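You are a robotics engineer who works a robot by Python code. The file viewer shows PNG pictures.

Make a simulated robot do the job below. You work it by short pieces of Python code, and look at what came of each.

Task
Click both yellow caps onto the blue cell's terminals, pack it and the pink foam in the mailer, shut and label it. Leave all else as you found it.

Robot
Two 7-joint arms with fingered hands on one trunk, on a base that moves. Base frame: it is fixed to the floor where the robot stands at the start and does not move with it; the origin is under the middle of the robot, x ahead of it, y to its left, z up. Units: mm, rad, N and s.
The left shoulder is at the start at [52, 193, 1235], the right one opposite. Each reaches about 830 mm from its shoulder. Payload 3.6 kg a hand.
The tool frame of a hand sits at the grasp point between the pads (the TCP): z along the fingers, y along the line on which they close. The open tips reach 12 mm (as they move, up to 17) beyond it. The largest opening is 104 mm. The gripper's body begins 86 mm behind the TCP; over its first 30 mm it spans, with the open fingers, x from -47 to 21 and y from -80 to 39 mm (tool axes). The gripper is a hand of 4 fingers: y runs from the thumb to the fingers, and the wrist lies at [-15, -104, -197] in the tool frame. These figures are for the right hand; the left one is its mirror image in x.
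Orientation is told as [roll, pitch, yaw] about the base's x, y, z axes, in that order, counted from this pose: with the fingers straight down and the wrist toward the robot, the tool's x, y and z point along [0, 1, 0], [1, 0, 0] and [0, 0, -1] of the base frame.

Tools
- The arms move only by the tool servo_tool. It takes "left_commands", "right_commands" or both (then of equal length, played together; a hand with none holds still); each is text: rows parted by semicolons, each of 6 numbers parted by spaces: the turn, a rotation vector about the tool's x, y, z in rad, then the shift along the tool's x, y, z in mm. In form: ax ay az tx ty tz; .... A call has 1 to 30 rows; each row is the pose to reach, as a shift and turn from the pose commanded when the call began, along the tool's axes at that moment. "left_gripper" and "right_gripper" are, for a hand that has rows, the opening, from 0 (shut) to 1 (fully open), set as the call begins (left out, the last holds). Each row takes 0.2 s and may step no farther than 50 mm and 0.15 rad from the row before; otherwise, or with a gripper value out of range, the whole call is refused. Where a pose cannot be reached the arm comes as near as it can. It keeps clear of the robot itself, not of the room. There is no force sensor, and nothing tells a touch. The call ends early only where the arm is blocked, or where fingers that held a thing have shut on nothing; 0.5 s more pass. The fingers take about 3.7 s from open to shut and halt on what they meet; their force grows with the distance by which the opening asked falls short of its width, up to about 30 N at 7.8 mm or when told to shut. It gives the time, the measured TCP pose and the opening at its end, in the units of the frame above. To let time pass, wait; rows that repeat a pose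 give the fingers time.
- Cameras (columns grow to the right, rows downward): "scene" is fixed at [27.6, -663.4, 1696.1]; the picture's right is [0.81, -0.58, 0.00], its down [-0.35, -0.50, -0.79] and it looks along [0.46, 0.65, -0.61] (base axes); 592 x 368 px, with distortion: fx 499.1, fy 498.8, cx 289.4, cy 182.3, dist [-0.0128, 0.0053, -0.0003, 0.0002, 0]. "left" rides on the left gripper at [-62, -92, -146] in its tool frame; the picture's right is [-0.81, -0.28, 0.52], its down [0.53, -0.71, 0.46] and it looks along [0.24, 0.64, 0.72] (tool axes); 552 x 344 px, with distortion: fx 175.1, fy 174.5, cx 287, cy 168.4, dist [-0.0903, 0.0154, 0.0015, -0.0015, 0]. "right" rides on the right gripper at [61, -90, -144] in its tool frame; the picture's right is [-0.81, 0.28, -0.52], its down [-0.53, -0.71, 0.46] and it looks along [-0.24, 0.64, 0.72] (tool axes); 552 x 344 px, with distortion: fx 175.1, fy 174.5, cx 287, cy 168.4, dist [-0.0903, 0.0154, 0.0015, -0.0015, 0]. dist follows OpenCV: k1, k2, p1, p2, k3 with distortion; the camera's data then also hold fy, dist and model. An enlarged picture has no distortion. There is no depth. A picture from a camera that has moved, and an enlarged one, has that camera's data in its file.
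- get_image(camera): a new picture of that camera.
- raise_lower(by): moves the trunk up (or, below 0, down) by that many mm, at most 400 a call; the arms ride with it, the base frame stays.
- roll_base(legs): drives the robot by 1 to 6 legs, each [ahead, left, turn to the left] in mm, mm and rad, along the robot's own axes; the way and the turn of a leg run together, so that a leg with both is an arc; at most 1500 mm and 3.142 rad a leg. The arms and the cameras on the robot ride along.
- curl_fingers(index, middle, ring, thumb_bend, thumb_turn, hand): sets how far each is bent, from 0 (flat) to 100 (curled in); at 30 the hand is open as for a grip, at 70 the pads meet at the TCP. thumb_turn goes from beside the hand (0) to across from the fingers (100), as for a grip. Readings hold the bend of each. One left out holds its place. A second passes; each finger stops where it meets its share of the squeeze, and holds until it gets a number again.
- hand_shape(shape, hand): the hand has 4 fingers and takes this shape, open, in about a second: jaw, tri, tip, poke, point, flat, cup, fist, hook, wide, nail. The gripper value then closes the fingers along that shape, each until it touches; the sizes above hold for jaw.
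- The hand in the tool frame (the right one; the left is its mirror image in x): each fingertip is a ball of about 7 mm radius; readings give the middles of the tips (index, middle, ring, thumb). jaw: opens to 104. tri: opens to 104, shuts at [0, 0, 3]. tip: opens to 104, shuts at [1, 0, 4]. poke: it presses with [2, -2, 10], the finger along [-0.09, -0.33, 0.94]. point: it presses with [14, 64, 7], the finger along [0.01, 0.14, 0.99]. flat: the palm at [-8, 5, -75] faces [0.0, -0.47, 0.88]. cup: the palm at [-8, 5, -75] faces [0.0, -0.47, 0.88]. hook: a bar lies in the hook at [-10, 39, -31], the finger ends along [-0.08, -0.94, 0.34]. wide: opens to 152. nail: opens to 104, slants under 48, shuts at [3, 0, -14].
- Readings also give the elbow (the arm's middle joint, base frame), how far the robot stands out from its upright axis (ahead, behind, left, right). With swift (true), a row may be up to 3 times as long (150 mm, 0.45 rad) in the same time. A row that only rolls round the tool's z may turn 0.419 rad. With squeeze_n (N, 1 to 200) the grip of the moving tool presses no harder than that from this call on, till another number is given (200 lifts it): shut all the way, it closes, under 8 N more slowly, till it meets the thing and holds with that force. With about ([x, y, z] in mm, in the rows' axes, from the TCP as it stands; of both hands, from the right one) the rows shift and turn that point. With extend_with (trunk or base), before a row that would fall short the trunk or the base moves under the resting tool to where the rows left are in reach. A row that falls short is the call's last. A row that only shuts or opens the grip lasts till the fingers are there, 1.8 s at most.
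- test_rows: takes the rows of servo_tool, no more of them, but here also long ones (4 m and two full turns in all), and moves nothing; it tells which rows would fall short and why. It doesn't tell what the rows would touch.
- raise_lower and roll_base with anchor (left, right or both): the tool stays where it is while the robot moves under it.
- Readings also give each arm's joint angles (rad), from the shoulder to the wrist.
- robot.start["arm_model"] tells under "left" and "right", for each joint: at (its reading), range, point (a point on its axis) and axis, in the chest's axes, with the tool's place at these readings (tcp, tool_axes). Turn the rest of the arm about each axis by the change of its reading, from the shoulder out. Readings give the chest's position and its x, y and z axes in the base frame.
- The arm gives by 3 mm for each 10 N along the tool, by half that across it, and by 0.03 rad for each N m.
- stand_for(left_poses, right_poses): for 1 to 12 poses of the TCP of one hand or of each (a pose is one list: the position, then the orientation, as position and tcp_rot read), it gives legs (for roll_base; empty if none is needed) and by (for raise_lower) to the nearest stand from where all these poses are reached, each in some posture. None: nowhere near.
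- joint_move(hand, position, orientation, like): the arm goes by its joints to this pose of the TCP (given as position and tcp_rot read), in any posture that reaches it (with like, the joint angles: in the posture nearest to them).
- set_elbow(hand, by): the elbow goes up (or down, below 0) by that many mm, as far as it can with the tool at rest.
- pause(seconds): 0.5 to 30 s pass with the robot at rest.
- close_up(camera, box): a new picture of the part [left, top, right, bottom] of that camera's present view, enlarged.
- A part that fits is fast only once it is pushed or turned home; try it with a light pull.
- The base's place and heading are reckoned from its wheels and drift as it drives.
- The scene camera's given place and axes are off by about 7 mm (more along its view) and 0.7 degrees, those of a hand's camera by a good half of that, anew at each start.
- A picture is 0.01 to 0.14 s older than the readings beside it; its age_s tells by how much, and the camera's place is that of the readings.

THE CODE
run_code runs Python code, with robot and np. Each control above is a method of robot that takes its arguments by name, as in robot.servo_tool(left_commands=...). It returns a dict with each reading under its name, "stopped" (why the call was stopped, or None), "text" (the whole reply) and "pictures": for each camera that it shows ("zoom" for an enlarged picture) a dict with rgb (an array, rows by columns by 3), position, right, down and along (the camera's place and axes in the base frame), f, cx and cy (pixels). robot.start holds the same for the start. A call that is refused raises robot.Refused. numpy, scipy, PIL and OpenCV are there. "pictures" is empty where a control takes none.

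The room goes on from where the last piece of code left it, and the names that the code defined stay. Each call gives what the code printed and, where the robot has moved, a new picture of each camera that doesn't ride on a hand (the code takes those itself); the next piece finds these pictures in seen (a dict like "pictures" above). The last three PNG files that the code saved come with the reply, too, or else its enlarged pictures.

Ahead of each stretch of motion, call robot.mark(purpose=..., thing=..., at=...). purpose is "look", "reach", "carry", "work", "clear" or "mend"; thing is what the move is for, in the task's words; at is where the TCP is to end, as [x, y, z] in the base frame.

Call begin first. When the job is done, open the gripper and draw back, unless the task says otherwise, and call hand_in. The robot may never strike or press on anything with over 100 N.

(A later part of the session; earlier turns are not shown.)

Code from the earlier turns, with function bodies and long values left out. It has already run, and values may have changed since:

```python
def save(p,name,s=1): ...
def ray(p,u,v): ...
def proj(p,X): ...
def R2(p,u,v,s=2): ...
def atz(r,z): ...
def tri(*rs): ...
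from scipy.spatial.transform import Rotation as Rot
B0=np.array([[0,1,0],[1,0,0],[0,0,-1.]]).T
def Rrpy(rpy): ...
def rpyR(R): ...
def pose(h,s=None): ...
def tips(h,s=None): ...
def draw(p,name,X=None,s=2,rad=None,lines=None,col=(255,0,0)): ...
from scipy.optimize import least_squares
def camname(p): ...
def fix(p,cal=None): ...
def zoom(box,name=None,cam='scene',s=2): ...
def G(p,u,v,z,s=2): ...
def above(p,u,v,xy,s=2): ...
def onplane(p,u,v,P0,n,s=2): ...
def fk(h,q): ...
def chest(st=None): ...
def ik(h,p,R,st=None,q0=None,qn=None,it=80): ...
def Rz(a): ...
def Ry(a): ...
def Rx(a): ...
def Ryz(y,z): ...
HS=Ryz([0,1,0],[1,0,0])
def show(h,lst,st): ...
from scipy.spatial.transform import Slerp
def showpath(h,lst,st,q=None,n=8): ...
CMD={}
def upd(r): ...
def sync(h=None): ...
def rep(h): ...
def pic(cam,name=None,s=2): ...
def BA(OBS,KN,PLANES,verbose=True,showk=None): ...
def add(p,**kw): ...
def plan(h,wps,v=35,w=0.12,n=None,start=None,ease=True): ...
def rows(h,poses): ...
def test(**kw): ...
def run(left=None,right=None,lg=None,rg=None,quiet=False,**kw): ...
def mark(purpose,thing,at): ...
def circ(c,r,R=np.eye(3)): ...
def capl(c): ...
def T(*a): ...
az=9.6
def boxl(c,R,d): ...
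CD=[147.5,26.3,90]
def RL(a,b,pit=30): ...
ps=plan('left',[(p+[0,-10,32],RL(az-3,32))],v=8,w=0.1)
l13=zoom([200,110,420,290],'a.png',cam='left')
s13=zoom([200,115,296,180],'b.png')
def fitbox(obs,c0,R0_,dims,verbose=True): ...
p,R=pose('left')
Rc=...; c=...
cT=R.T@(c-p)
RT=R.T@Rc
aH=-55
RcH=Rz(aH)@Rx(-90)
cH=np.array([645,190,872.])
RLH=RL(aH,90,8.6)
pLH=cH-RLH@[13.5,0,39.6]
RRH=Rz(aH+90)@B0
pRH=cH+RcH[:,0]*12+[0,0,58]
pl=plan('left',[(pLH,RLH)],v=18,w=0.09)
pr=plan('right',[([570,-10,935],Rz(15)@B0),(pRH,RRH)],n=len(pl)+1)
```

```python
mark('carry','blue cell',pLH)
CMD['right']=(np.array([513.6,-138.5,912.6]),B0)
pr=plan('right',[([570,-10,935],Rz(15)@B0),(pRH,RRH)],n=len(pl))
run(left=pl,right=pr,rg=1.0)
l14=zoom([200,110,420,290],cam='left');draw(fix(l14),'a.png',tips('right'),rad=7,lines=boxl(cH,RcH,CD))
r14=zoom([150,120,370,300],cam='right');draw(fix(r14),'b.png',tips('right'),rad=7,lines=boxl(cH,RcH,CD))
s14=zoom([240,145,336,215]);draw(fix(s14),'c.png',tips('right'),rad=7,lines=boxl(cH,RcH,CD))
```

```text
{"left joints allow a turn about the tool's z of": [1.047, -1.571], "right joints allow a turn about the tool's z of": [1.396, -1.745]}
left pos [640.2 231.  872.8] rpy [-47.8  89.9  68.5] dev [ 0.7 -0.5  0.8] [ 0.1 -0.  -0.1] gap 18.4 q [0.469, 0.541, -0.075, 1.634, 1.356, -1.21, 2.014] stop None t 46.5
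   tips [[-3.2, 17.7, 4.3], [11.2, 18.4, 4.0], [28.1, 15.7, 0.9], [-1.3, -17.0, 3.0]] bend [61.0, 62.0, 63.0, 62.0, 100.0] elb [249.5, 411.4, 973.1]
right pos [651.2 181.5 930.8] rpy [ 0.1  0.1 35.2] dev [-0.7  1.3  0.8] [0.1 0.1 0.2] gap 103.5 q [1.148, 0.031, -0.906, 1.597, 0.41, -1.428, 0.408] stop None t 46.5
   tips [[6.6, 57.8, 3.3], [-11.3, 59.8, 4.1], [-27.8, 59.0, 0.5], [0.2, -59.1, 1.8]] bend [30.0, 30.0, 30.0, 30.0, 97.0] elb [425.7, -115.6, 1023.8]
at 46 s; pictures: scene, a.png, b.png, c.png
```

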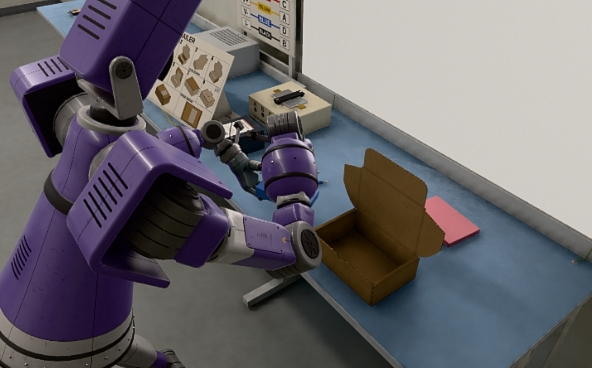

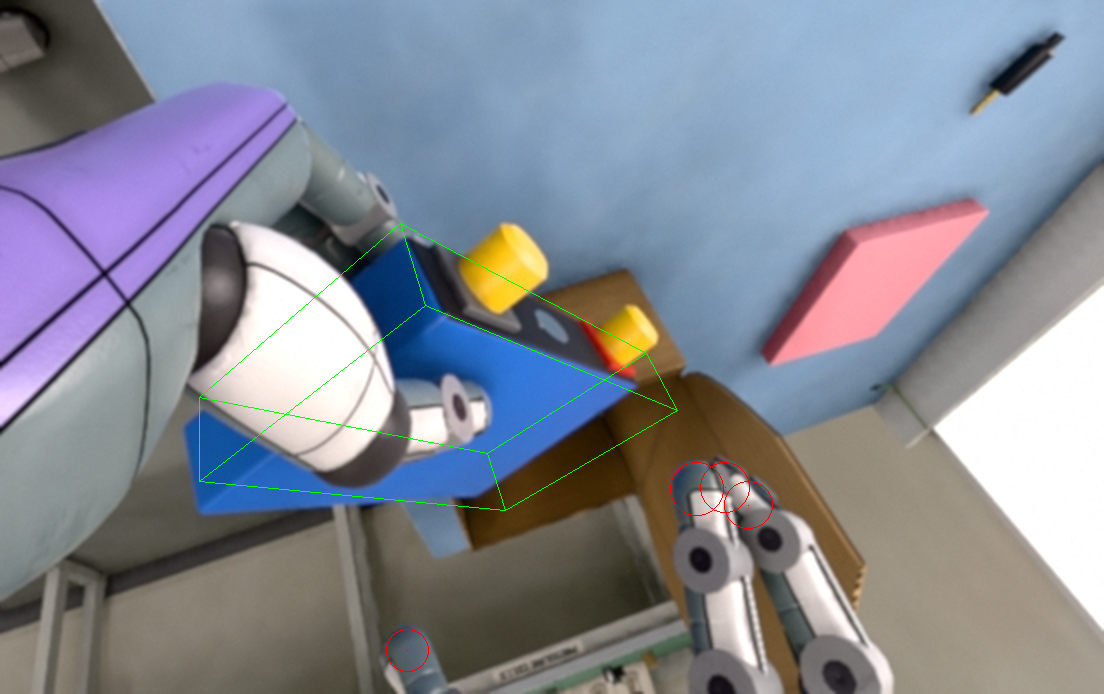

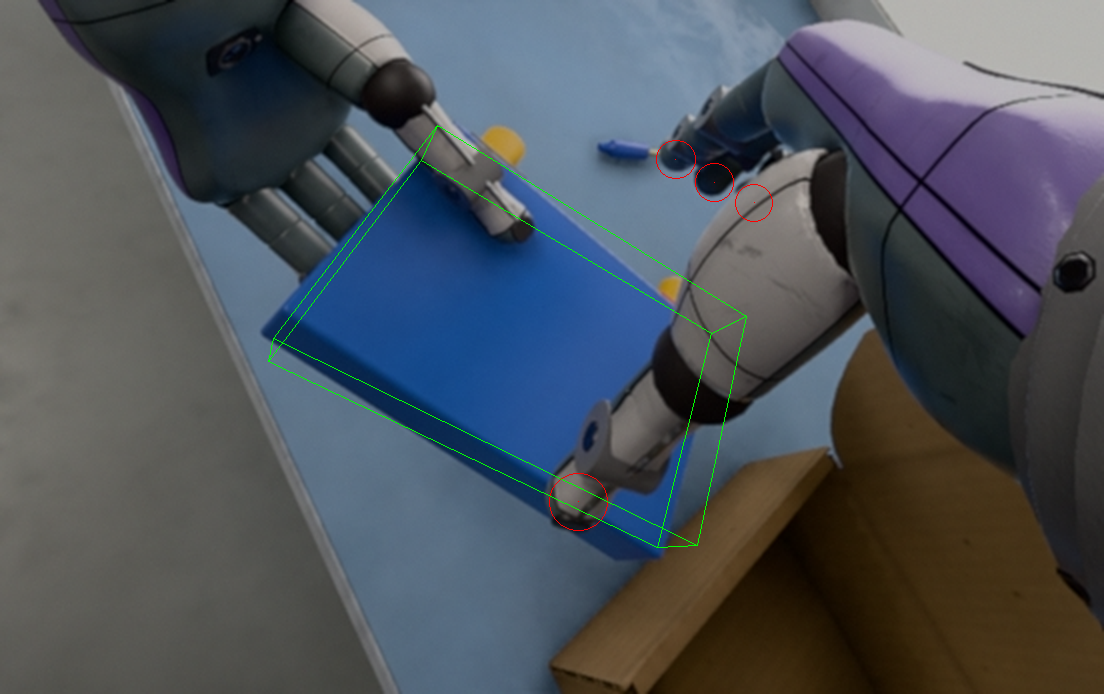

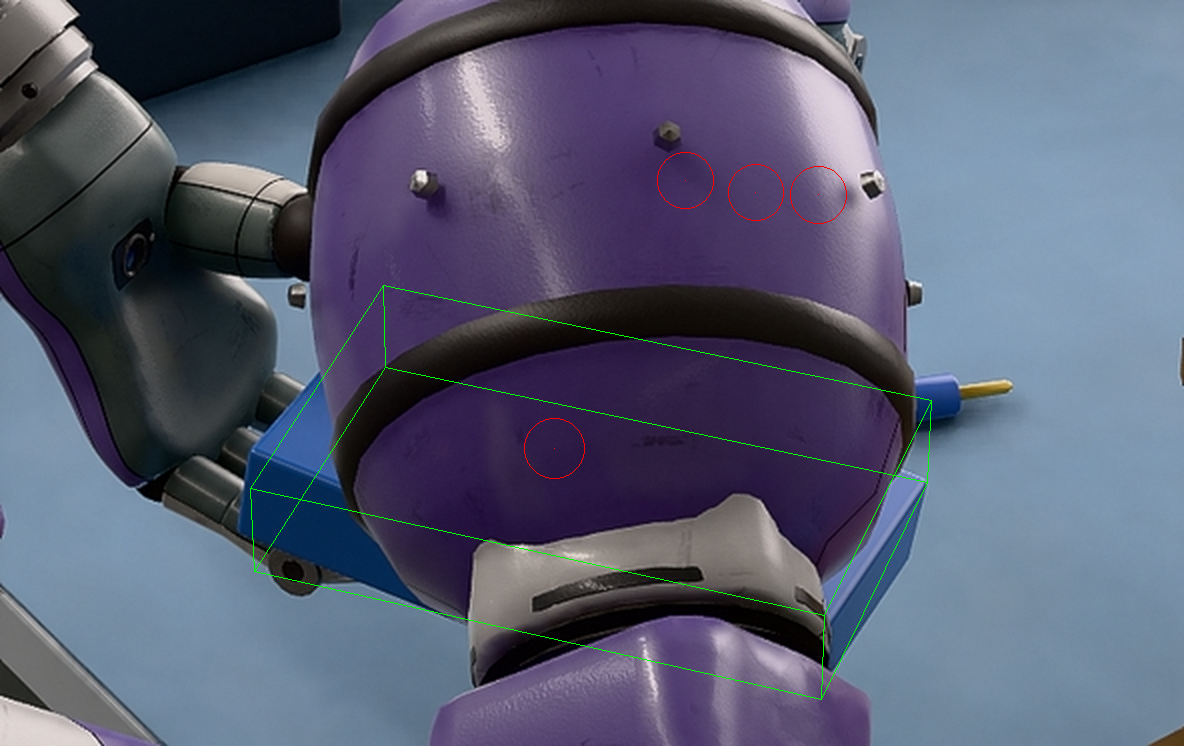

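```python
obs=[(l14,441,315,(-1,-1,1)),(l14,405,237,(-1,1,1)),(l14,636,386,(1,-1,1)),(l14,481,496,(1,-1,-1)),(l14,199,515,(-1,-1,-1)),(l14,183,428,(-1,1,-1)),
(r14,285,311,(-1,-1,-1)),(r14,261,332,(-1,1,-1)),(r14,658,553,(1,-1,-1)),(r14,617,560,(1,1,-1)),(s14,252,451,(-1,-1,-1)),(s14,926,482,(1,-1,1)),(s14,237,530,(-1,1,-1))]
c,Rc=fitbox(obs,cH,RcH,[147,25.8,89.5]);print(c,Rc,np.degrees(Rot.from_matrix(RcH.T@Rc).as_rotvec()))
print('left tips in cell',(tips('left')-c)@Rc)
l15=zoom([200,110,420,290],cam='left');draw(fix(l15),'a.png',lines=boxl(c,Rc,CD))
r15=zoom([150,120,370,300],cam='right');draw(fix(r15),'b.png',lines=boxl(c,Rc,CD))
l15f=zoom([350,145,450,215],'c.png',cam='left')
```

```text
res [1.6 1.  2.8 1.8 0.5 0.7 1.7 2.  3.7 1.7 2.  1.6 1.2]
[641.057 190.261 868.655] [[ 0.506 -0.141  0.851]
 [-0.85   0.085  0.52 ]
 [-0.145 -0.986 -0.077]] [-4.133  3.893  8.511]
left tips in cell [[-28.627  16.067  24.309]
 [-29.928  18.094  10.091]
 [-34.673  17.377  -6.626]
 [-35.06  -17.813  19.823]]
at 46 s; pictures: a.png, b.png, c.png
```

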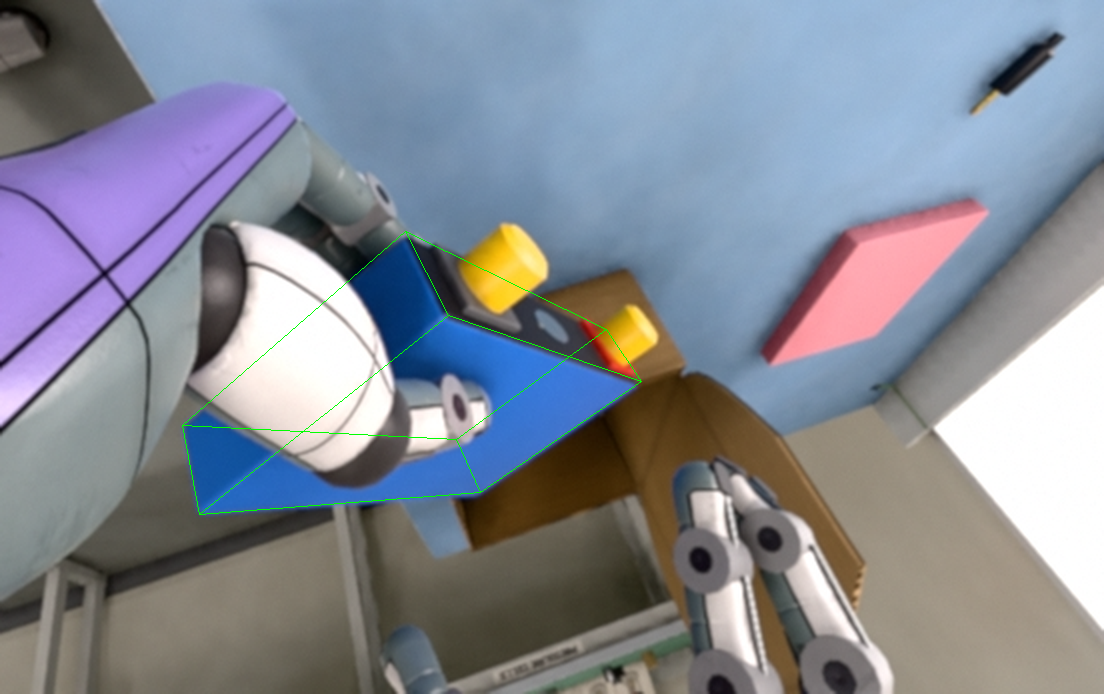

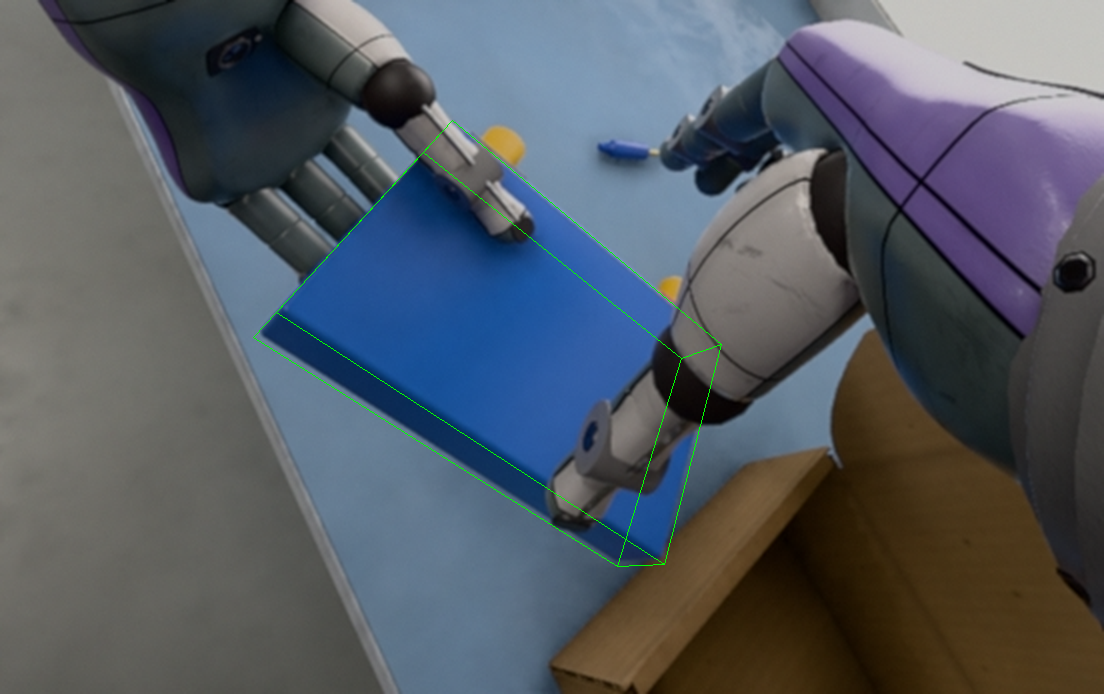

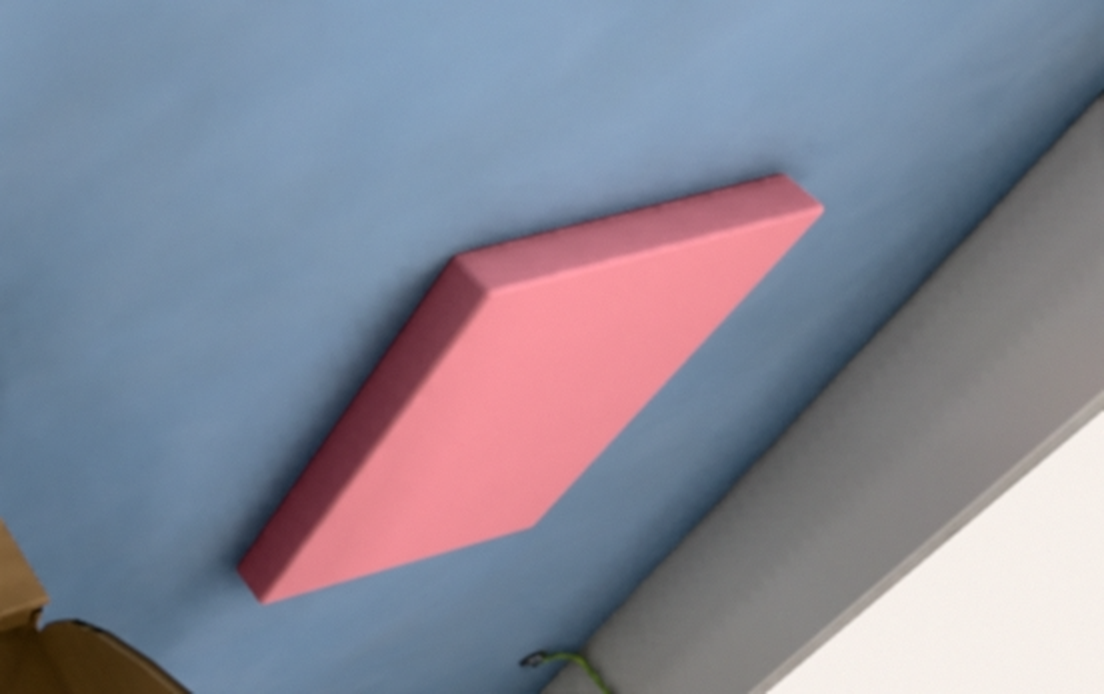

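```python
RRg=Ryz(Rc[:,2],Rc[:,1]);pRg=c-2.5*Rc[:,1]-2*Rc[:,0]+0.7*Rc[:,2]
mark('reach','blue cell',pRg)
pr=plan('right',[(pRg-32*Rc[:,1],RRg),(pRg,RRg)],v=13,w=0.08)
test(right=pr)
run(right=pr)
l16=zoom([200,110,420,290],cam='left');draw(fix(l16),'a.png',tips('right'),rad=7,lines=boxl(c,Rc,CD))
r16=zoom([150,120,370,300],cam='right');draw(fix(r16),'b.png',tips('right'),rad=7,lines=boxl(c,Rc,CD))
```

```text
every row is in reach
right fingertips at the last pose, as now bent (base frame): [[686.0, 228.0, 866.0], [695.0, 214.0, 862.0], [704.0, 199.0, 864.0], [590.0, 162.0, 875.0]]
{"right joints allow a turn about the tool's z of": [1.396, -1.396]}
right pos [641.3 192.6 870.8] rpy [ 8.2  4.5 31.7] dev [ 0.3  0.5 -0.6] [-0.2 -0.   0.3] gap 104.0 q [1.058, 0.003, -0.876, 1.463, 0.44, -1.316, 0.433] stop None t 48.6
   tips [[6.6, 57.8, 3.3], [-11.3, 59.8, 4.1], [-27.8, 59.0, 0.5], [0.2, -59.1, 1.8]] bend [30.0, 30.0, 30.0, 30.0, 97.0] elb [407.5, -109.6, 1003.3]
at 49 s; pictures: scene, a.png, b.png
```

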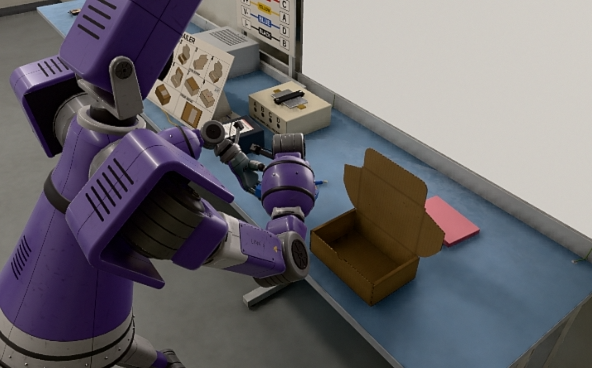

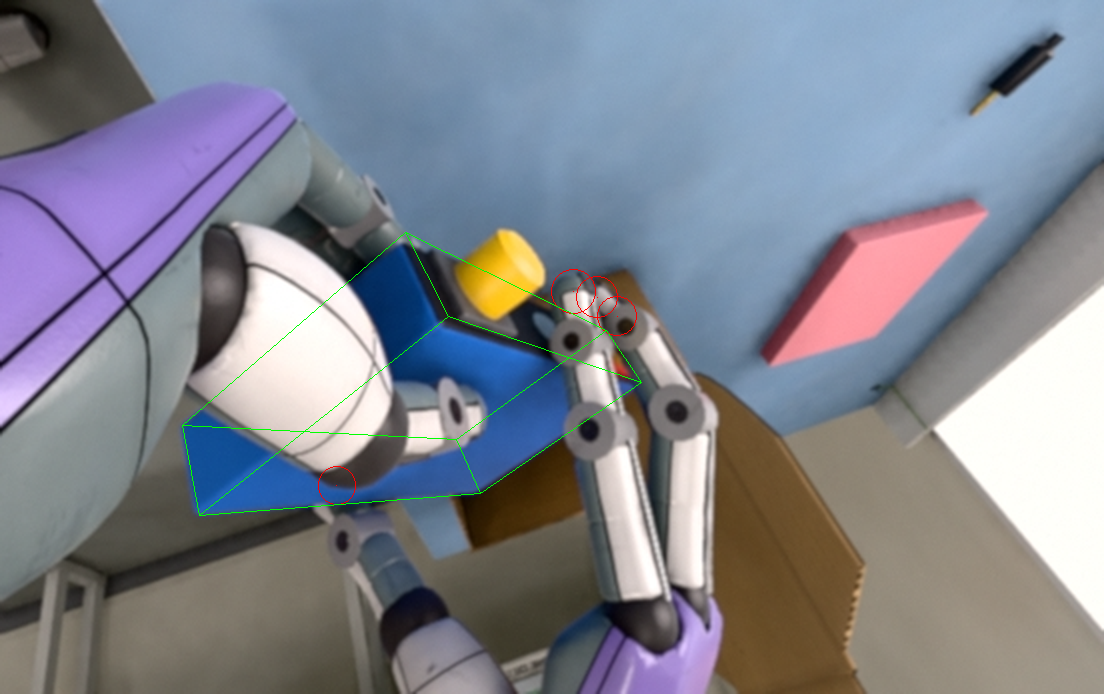

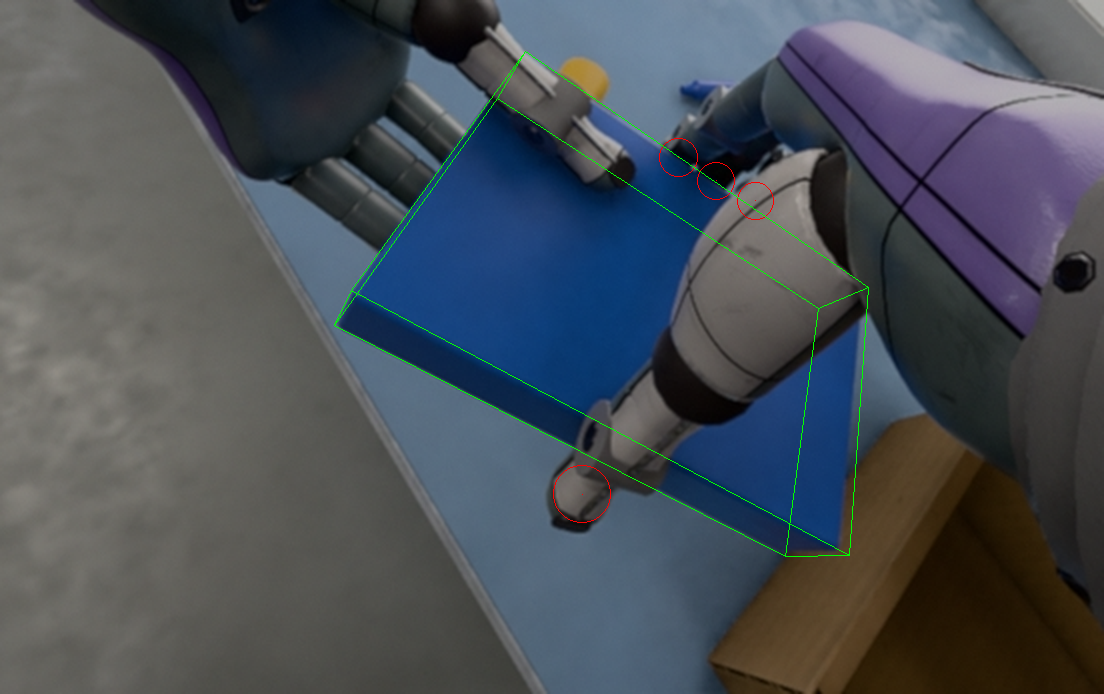

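```python
run(right=[CMD['right']],rg=0.0)
rep('left')
print('right tips in cell',(tips('right')-c)@Rc)
l16=zoom([220,150,380,270],cam='left');draw(fix(l16),'a.png',tips('right'),rad=7)
r16=zoom([190,130,350,290],cam='right');draw(fix(r16),'b.png',tips('right'),rad=7)
```

```text
{"right joints allow a turn about the tool's z of": [1.396, -1.396]}
right pos [640.9 192.5 871.1] rpy [ 8.4  4.4 31.8] dev [-0.1  0.4 -0.3] [-0.  -0.   0.4] gap 86.2 q [1.058, 0.005, -0.876, 1.464, 0.442, -1.316, 0.431] stop None t 50.2
   tips [[5.8, 48.7, 4.5], [-10.7, 48.6, 3.5], [-27.2, 49.1, -0.3], [0.7, -51.9, 3.0]] bend [38.0, 38.0, 38.0, 35.0, 98.0] elb [407.5, -109.6, 1003.3]
left pos [641.2 230.8 871.4] rpy [-52.5  89.8  64.1] dev [ 1.7 -0.7 -0.6] [ 0.1 -0.1  0.1] gap 18.5 q [0.469, 0.541, -0.075, 1.634, 1.356, -1.21, 2.014] stop None t 50.2
   tips [[-2.6, 17.8, 4.1], [12.3, 18.1, 4.2], [28.0, 17.4, 1.9], [1.1, -17.2, 2.9]] bend [62.0, 62.0, 62.0, 62.0, 100.0] elb [249.5, 411.4, 973.1]
right tips in cell [[ -8.451   2.358  49.499]
 [  8.049   1.345  49.508]
 [ 24.542  -2.467  50.119]
 [ -2.699   0.744 -51.064]]
at 50 s; pictures: scene, a.png, b.png
```

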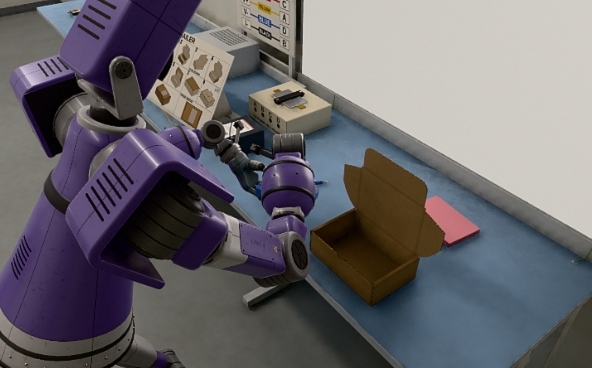

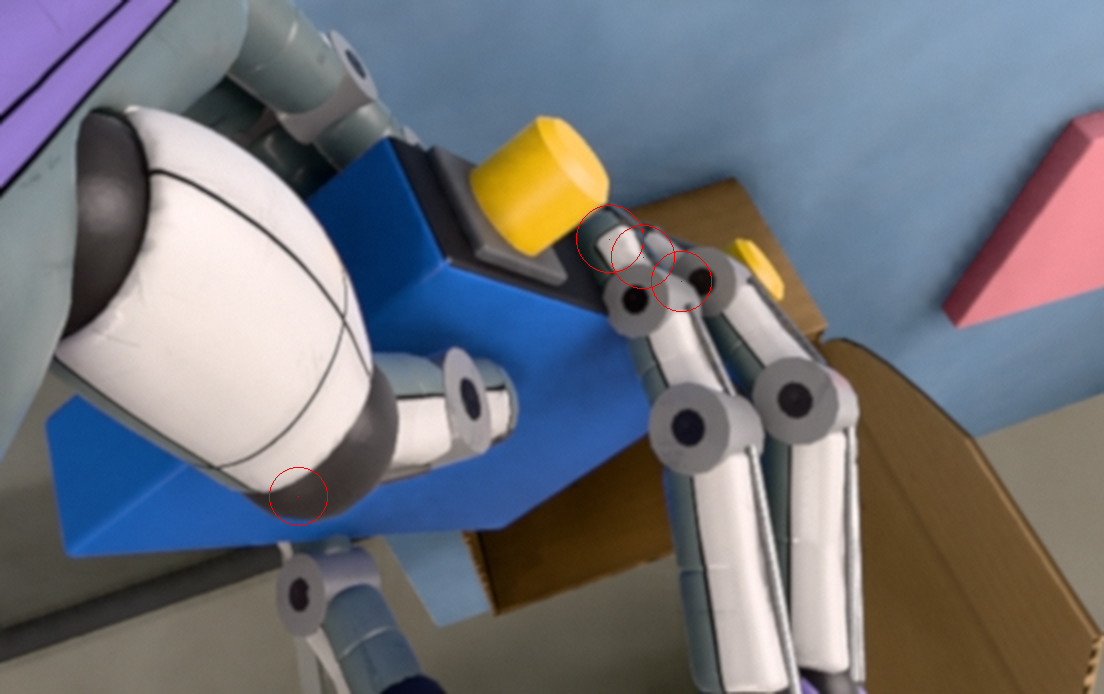

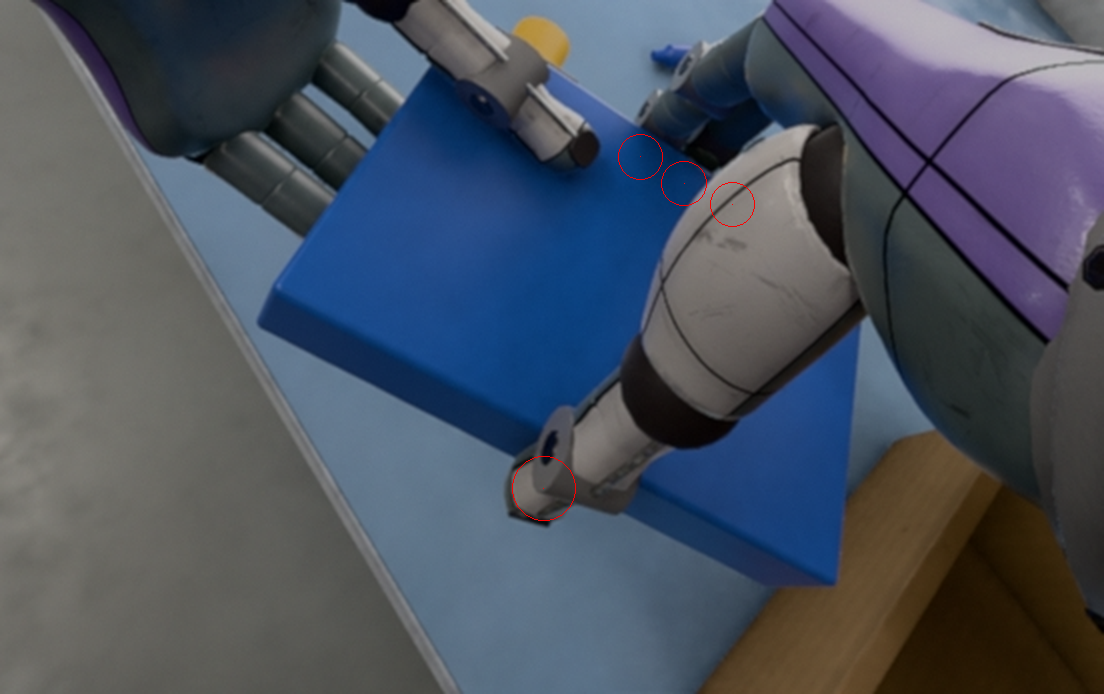

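```python
mark('clear','blue cell',CMD['left'][0]-90*CMD['left'][1][:,2])
p,R=CMD['left']
run(left=[(p-R[:,2]*d,R) for d in (0,0.5,2,4)],lg=0.45)
rep('right')
l17=zoom([220,150,380,270],cam='left');draw(fix(l17),'a.png',tips('right'),rad=7)
r17=zoom([190,130,350,290],cam='right');draw(fix(r17),'b.png',tips('right'),rad=7)
```

```text
{"left joints allow a turn about the tool's z of": [1.047, -1.571]}
left pos [637.3 234.4 871.3] rpy [-41.7  89.8  74.7] dev [-0.4 -0.7 -0.7] [ 0.2 -0.   0. ] gap 47.4 q [0.456, 0.546, -0.066, 1.641, 1.363, -1.21, 2.011] stop None t 53.0
   tips [[-4.8, 31.5, 3.8], [10.9, 30.9, 4.5], [28.1, 30.5, 0.8], [1.6, -31.1, 3.6]] bend [52.0, 52.0, 52.0, 52.0, 100.0] elb [246.7, 417.0, 970.5]
right pos [638.8 191.8 868.6] rpy [ 8.3  4.5 31.7] dev [-2.2 -0.3 -2.8] [-0.1  0.1  0.3] gap 87.4 q [1.056, 0.003, -0.878, 1.457, 0.44, -1.311, 0.431] stop None t 53.0
   tips [[5.8, 48.7, 4.5], [-10.7, 48.6, 3.5], [-27.2, 49.1, -0.3], [-0.5, -51.6, 4.0]] bend [38.0, 37.0, 38.0, 35.0, 99.0] elb [405.5, -109.7, 1004.6]
at 53 s; pictures: scene, a.png, b.png
```

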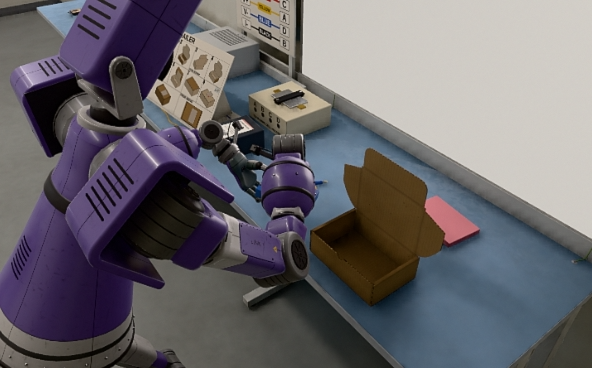

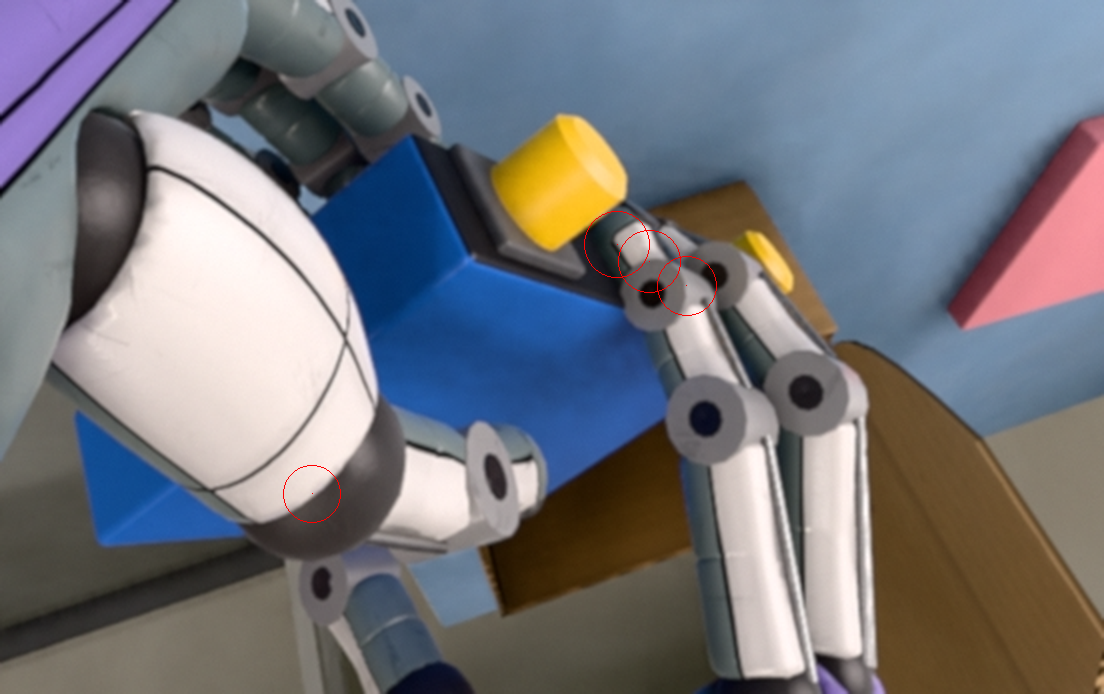

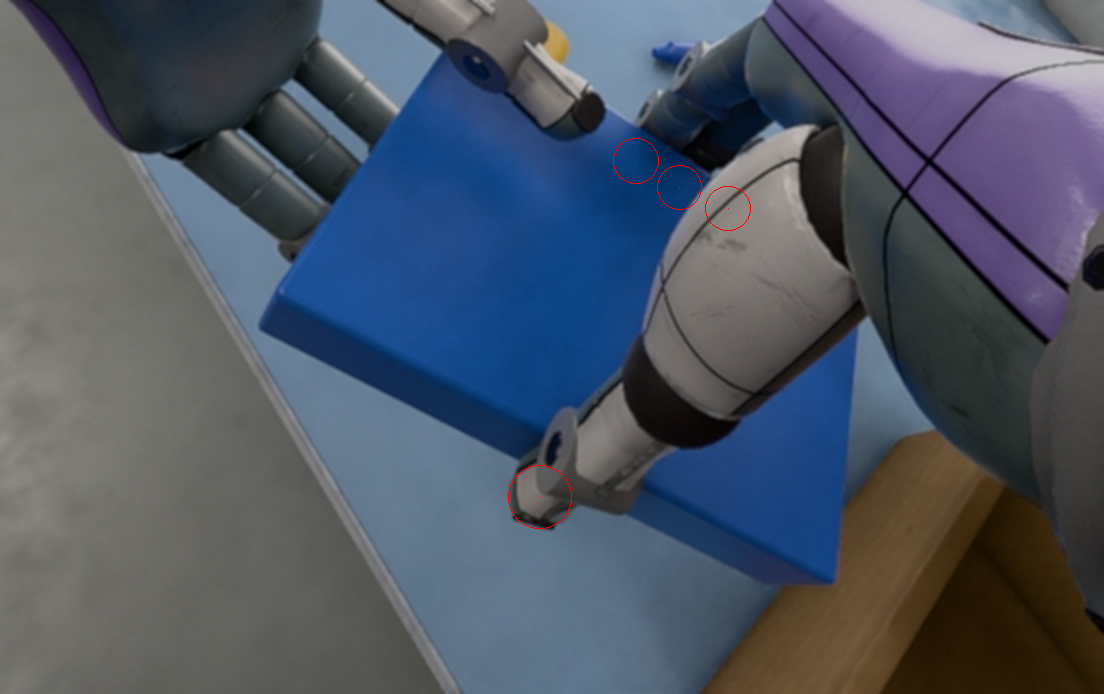

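```python
BY=1.0;RB=Rz(BY)@B0
pR,RR=CMD['right'];pL,RLc=CMD['left']
sl=Slerp([0,1],Rot.from_matrix([RR,RB]))
tgtR=np.array([698.,-46.,866.])
RLp=Rz(10)@B0
sL=Slerp([0,1],Rot.from_matrix([RLc,RLp]))
pl=plan('left',[(pL-RLc[:,2]*45,RLc)],v=15,ease=False)
pl+=plan('left',[([612,312,892],sL(0.35).as_matrix()),([625,330,900],RLp)],start=pl[-1],w=0.14)
pr=[(pR+Rc[:,0]*d*np.array([1,1,0]),RR) for d in (4,12,23)]
pr+=plan('right',[([668,90,880],sl(0.5).as_matrix()),([688,-25,878],RB),(tgtR,RB)],start=pr[-1],n=len(pl)-3)
print(len(pl));test(left=pl+[pl[-1]],right=pr+[(tgtR-[0,0,88],RB)])
mark('carry','blue cell',[698,-46,780])
run(left=pl,right=pr,lg=1.0)
r18=pic('right','a.png')
s18=zoom([290,170,440,310],'b.png')
l18=pic('left','c.png')
```

```text
21
every row is in reach
left fingertips at the last pose, as now bent (base frame): [[656.0, 331.0, 897.0], [653.0, 346.0, 897.0], [650.0, 363.0, 900.0], [593.0, 326.0, 898.0]]
right fingertips at the last pose, as now bent (base frame): [[746.0, -39.0, 775.0], [746.0, -56.0, 775.0], [747.0, -73.0, 779.0], [645.0, -48.0, 776.0]]
{"left joints allow a turn about the tool's z of": [3.665, -0.873], "right joints allow a turn about the tool's z of": [2.094, -2.094]}
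left pos [624.4 329.6 899.9] rpy [-0.2  0.1 10. ] dev [-0.6 -0.4 -0.1] [-0.2  0.   0. ] gap 103.0 q [0.756, 0.962, -0.574, 2.068, 0.511, -1.335, 0.934] stop None t 57.7
   tips [[-6.1, 54.2, 3.2], [10.7, 58.7, 3.2], [28.9, 58.9, 0.6], [-1.0, -60.6, 2.1]] bend [33.0, 30.0, 30.0, 30.0, 97.0] elb [290.6, 501.6, 1065.4]
right pos [697.4 -45.4 867.4] rpy [-0.1  0.   1. ] dev [-0.6  0.6  1.4] [-0.1 -0.  -0. ] gap 87.1 q [0.922, 0.387, -0.661, 1.714, 0.248, -1.389, 0.663] stop None t 57.7
   tips [[5.8, 48.7, 4.5], [-10.7, 48.6, 3.5], [-28.5, 49.0, 1.1], [0.0, -51.8, 2.5]] bend [38.0, 38.0, 38.0, 35.0, 98.0] elb [369.2, -232.2, 992.2]
at 58 s; pictures: scene, a.png, b.png, c.png
```

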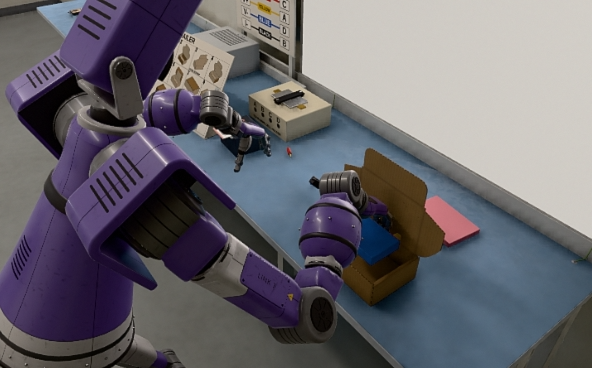

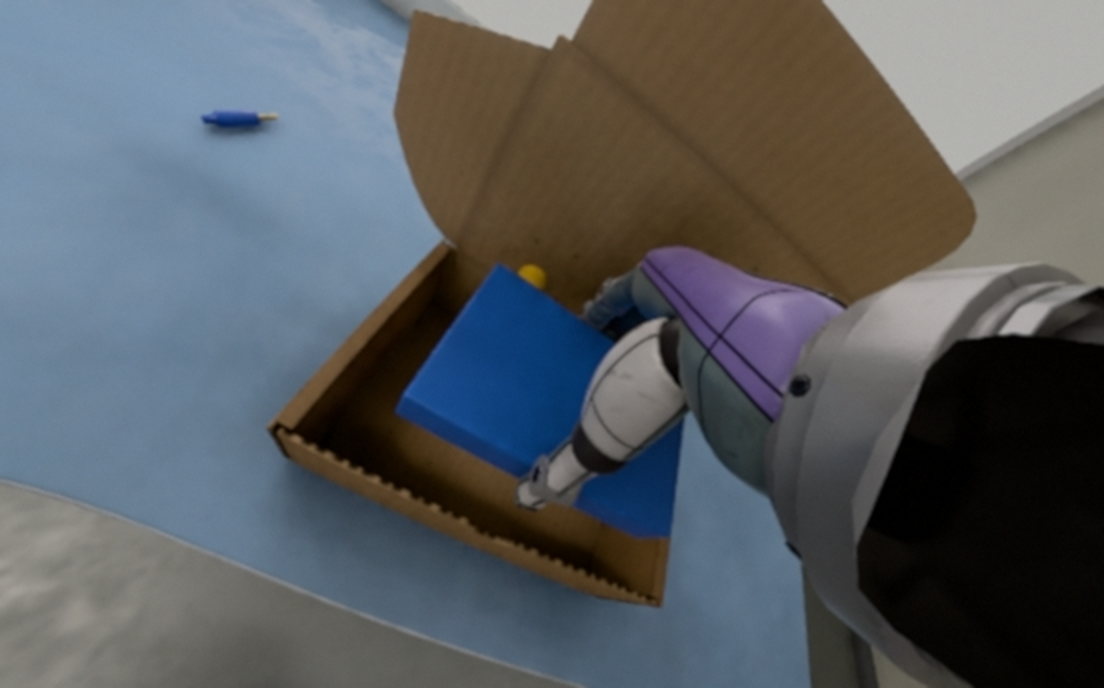

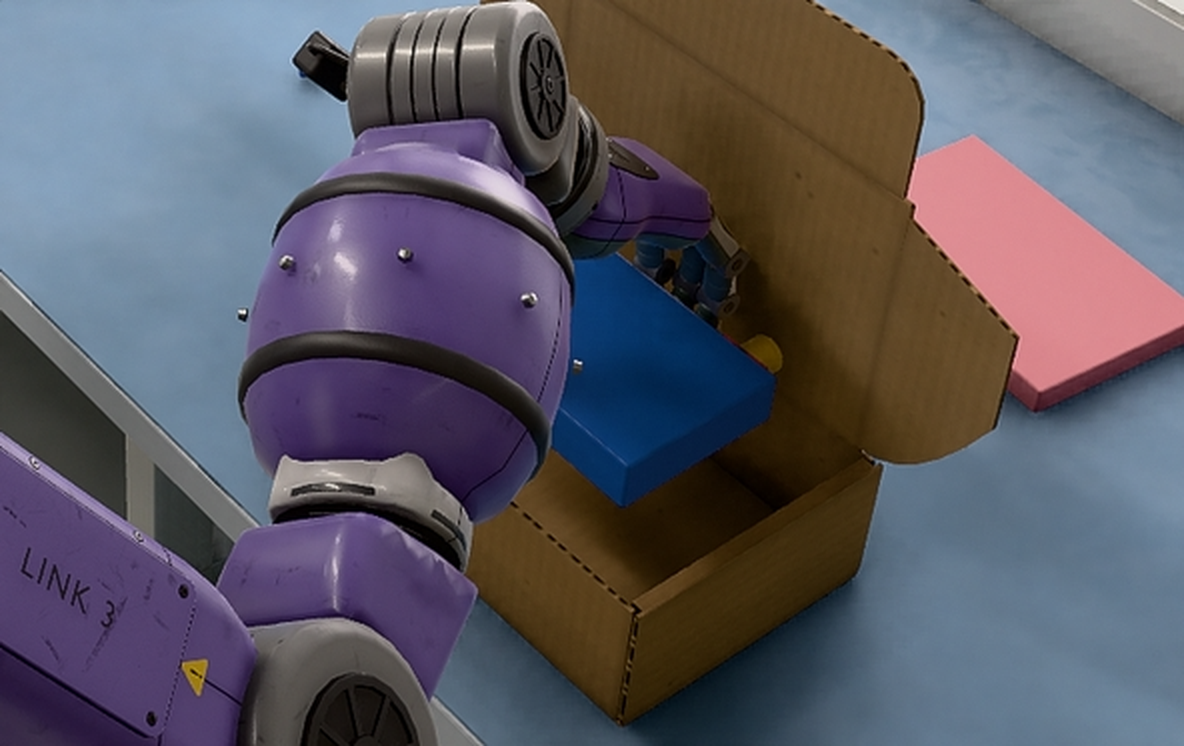

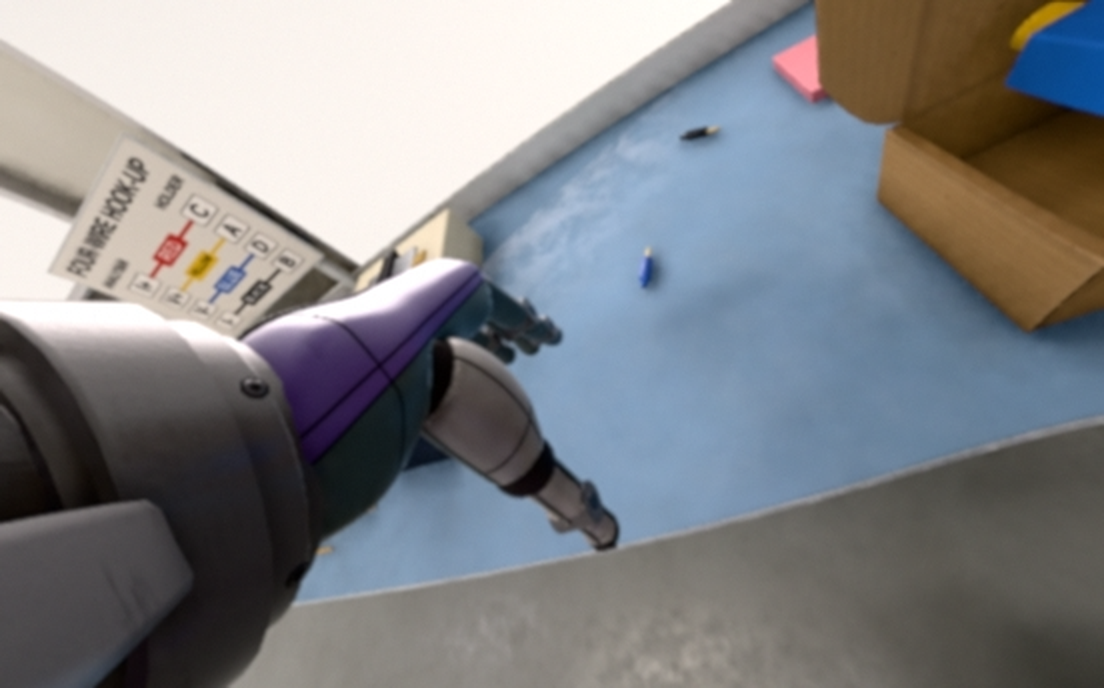

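```python
p,R=pose('right')
obs=[(s18,623,465,(1,-1,-1)),(s18,623,508,(1,1,-1)),(s18,777,378,(1,-1,1)),(s18,772,417,(1,1,1)),(r18,499,264,(-1,-1,1)),(r18,405,396,(-1,-1,-1)),(r18,395,413,(-1,1,-1)),(r18,671,537,(1,-1,-1))]
c2,Rc2=fitbox(obs,p,Rz(-89)@Rx(-90),[146,25,88.5]);print(c2,Rc2,R.T@(c2-p))
```

```text
res [1.6 1.  1.2 1.6 1.3 0.4 1.5 1.1]
[698.107 -48.371 862.81 ] [[ 0.002  0.032  0.999]
 [-1.     0.004  0.002]
 [-0.004 -0.999  0.032]] [-2.974  0.656  4.596]
at 58 s; pictures: none, as the robot has not moved
```

```python
pr=plan('right',[([698,-45,790],RB)],v=18)+[(np.array([698,-45,z]),RB) for z in (785,781.5,779)]
pr=[(np.array([698,-45.,z]),RB) for z in (856,838,818,801,790,783,779)]
run(right=pr)
r19=pic('right','a.png')
s19=zoom([290,170,440,310],'b.png')
```

```text
{"right joints allow a turn about the tool's z of": [1.745, -1.745]}
right pos [697.2 -45.6 780.8] rpy [-0.2  0.1  1. ] dev [-0.8 -0.6  1.8] [-0.2  0.1 -0. ] gap 87.1 q [0.843, 0.353, -0.712, 1.506, 0.164, -1.138, 0.688] stop None t 59.5
   tips [[5.8, 48.7, 4.5], [-10.7, 48.6, 3.5], [-27.1, 48.1, 0.1], [0.0, -51.8, 2.5]] bend [38.0, 38.0, 38.0, 35.0, 98.0] elb [350.7, -222.2, 978.9]
at 59 s; pictures: scene, a.png, b.png
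```

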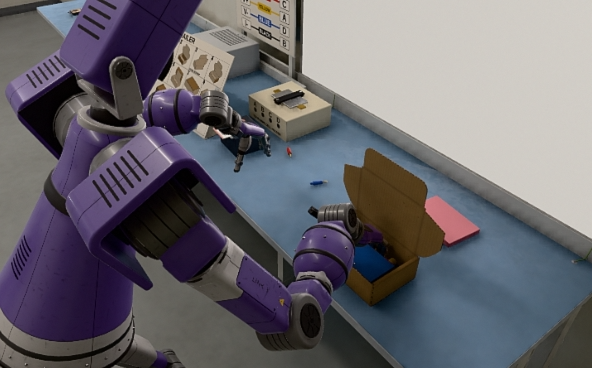

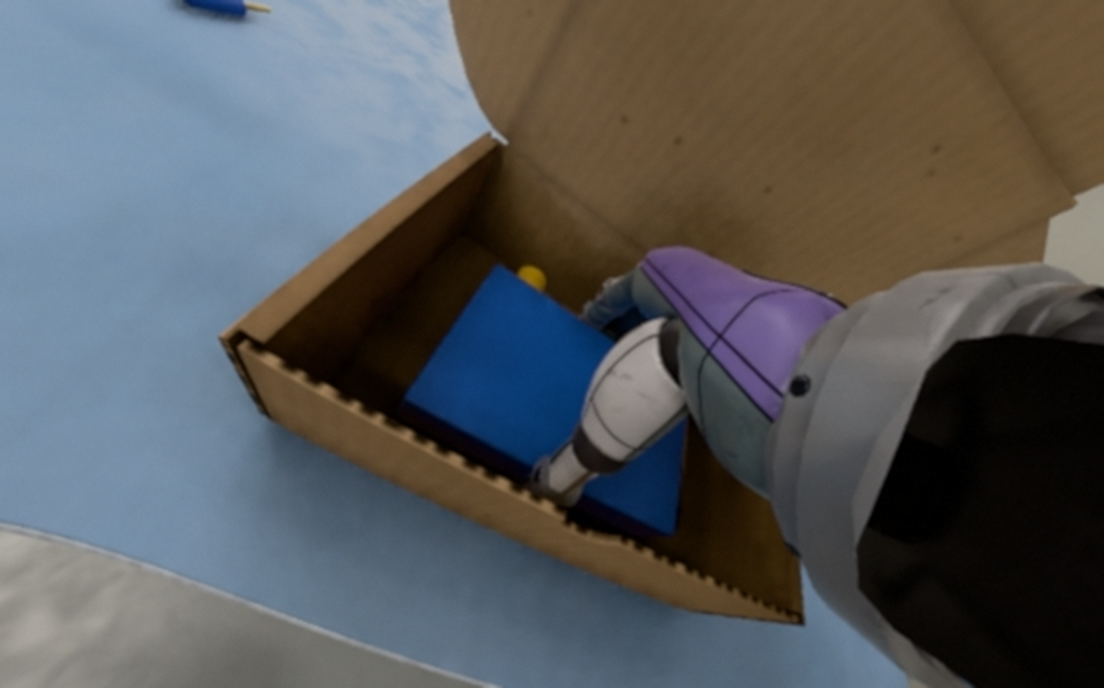

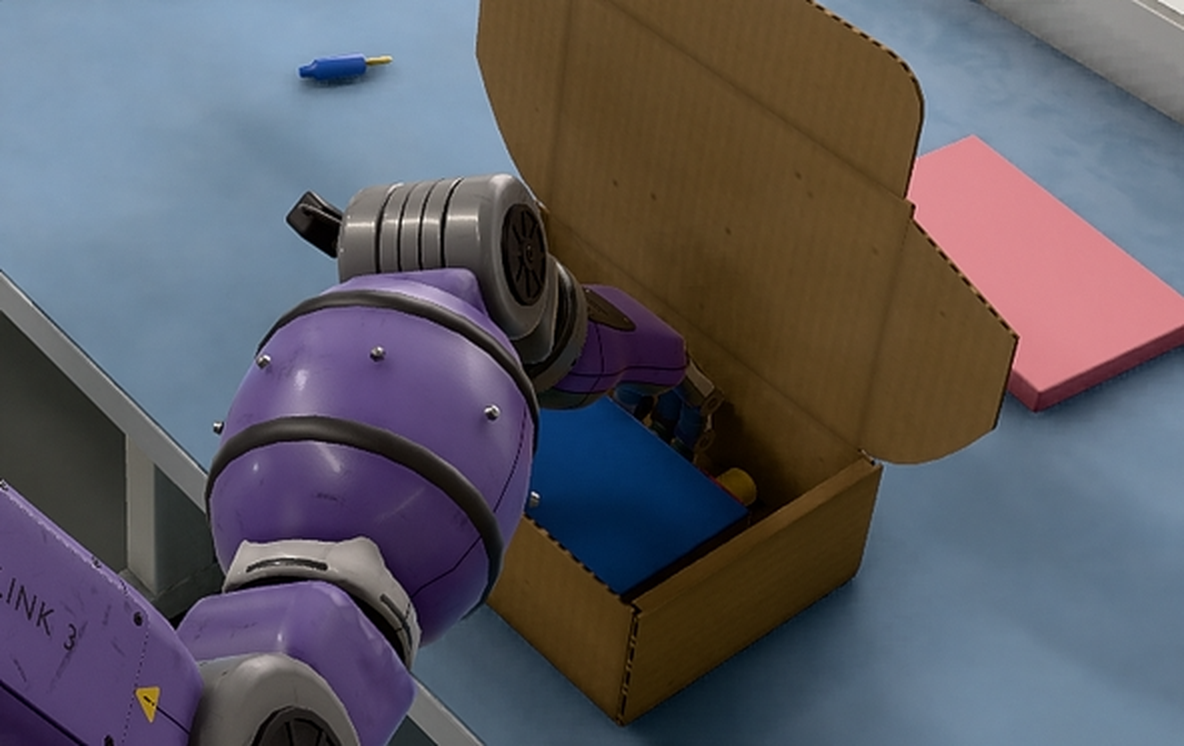

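```python
mark('clear','blue cell',[600,-300,930])
p=CMD['right'][0]
run(right=[(p,RB)],rg=0.94,quiet=True)
RRp=Rz(20)@Rx(15)@B0
pr=[(p+[0,0,z],RB) for z in (6,20,42,68)]
pr+=plan('right',[(p+[-14,-30,105],RB),([600,-300,930],RRp)],start=pr[-1],v=40)
run(right=pr)
s20=zoom([290,170,440,310],'a.png')
r20=pic('right','b.png')
```

```text
{"right joints allow a turn about the tool's z of": [1.745, -1.745]}
{"right joints allow a turn about the tool's z of": [3.316, -2.443]}
right pos [ 600.2 -302.5  929.3] rpy [15.  -0.1 19.7] dev [ 0.2 -2.5 -0.7] [-0.  -0.1 -0.3] gap 94.1 q [0.433, 1.1, -0.002, 1.709, 1.491, -1.105, -0.202] stop None t 64.2
   tips [[5.6, 55.0, 4.1], [-10.9, 55.5, 4.0], [-27.0, 56.4, 0.2], [0.2, -56.5, 1.9]] bend [33.0, 33.0, 33.0, 35.0, 98.0] elb [235.2, -406.2, 1094.5]
at 64 s; pictures: scene, a.png, b.png
```

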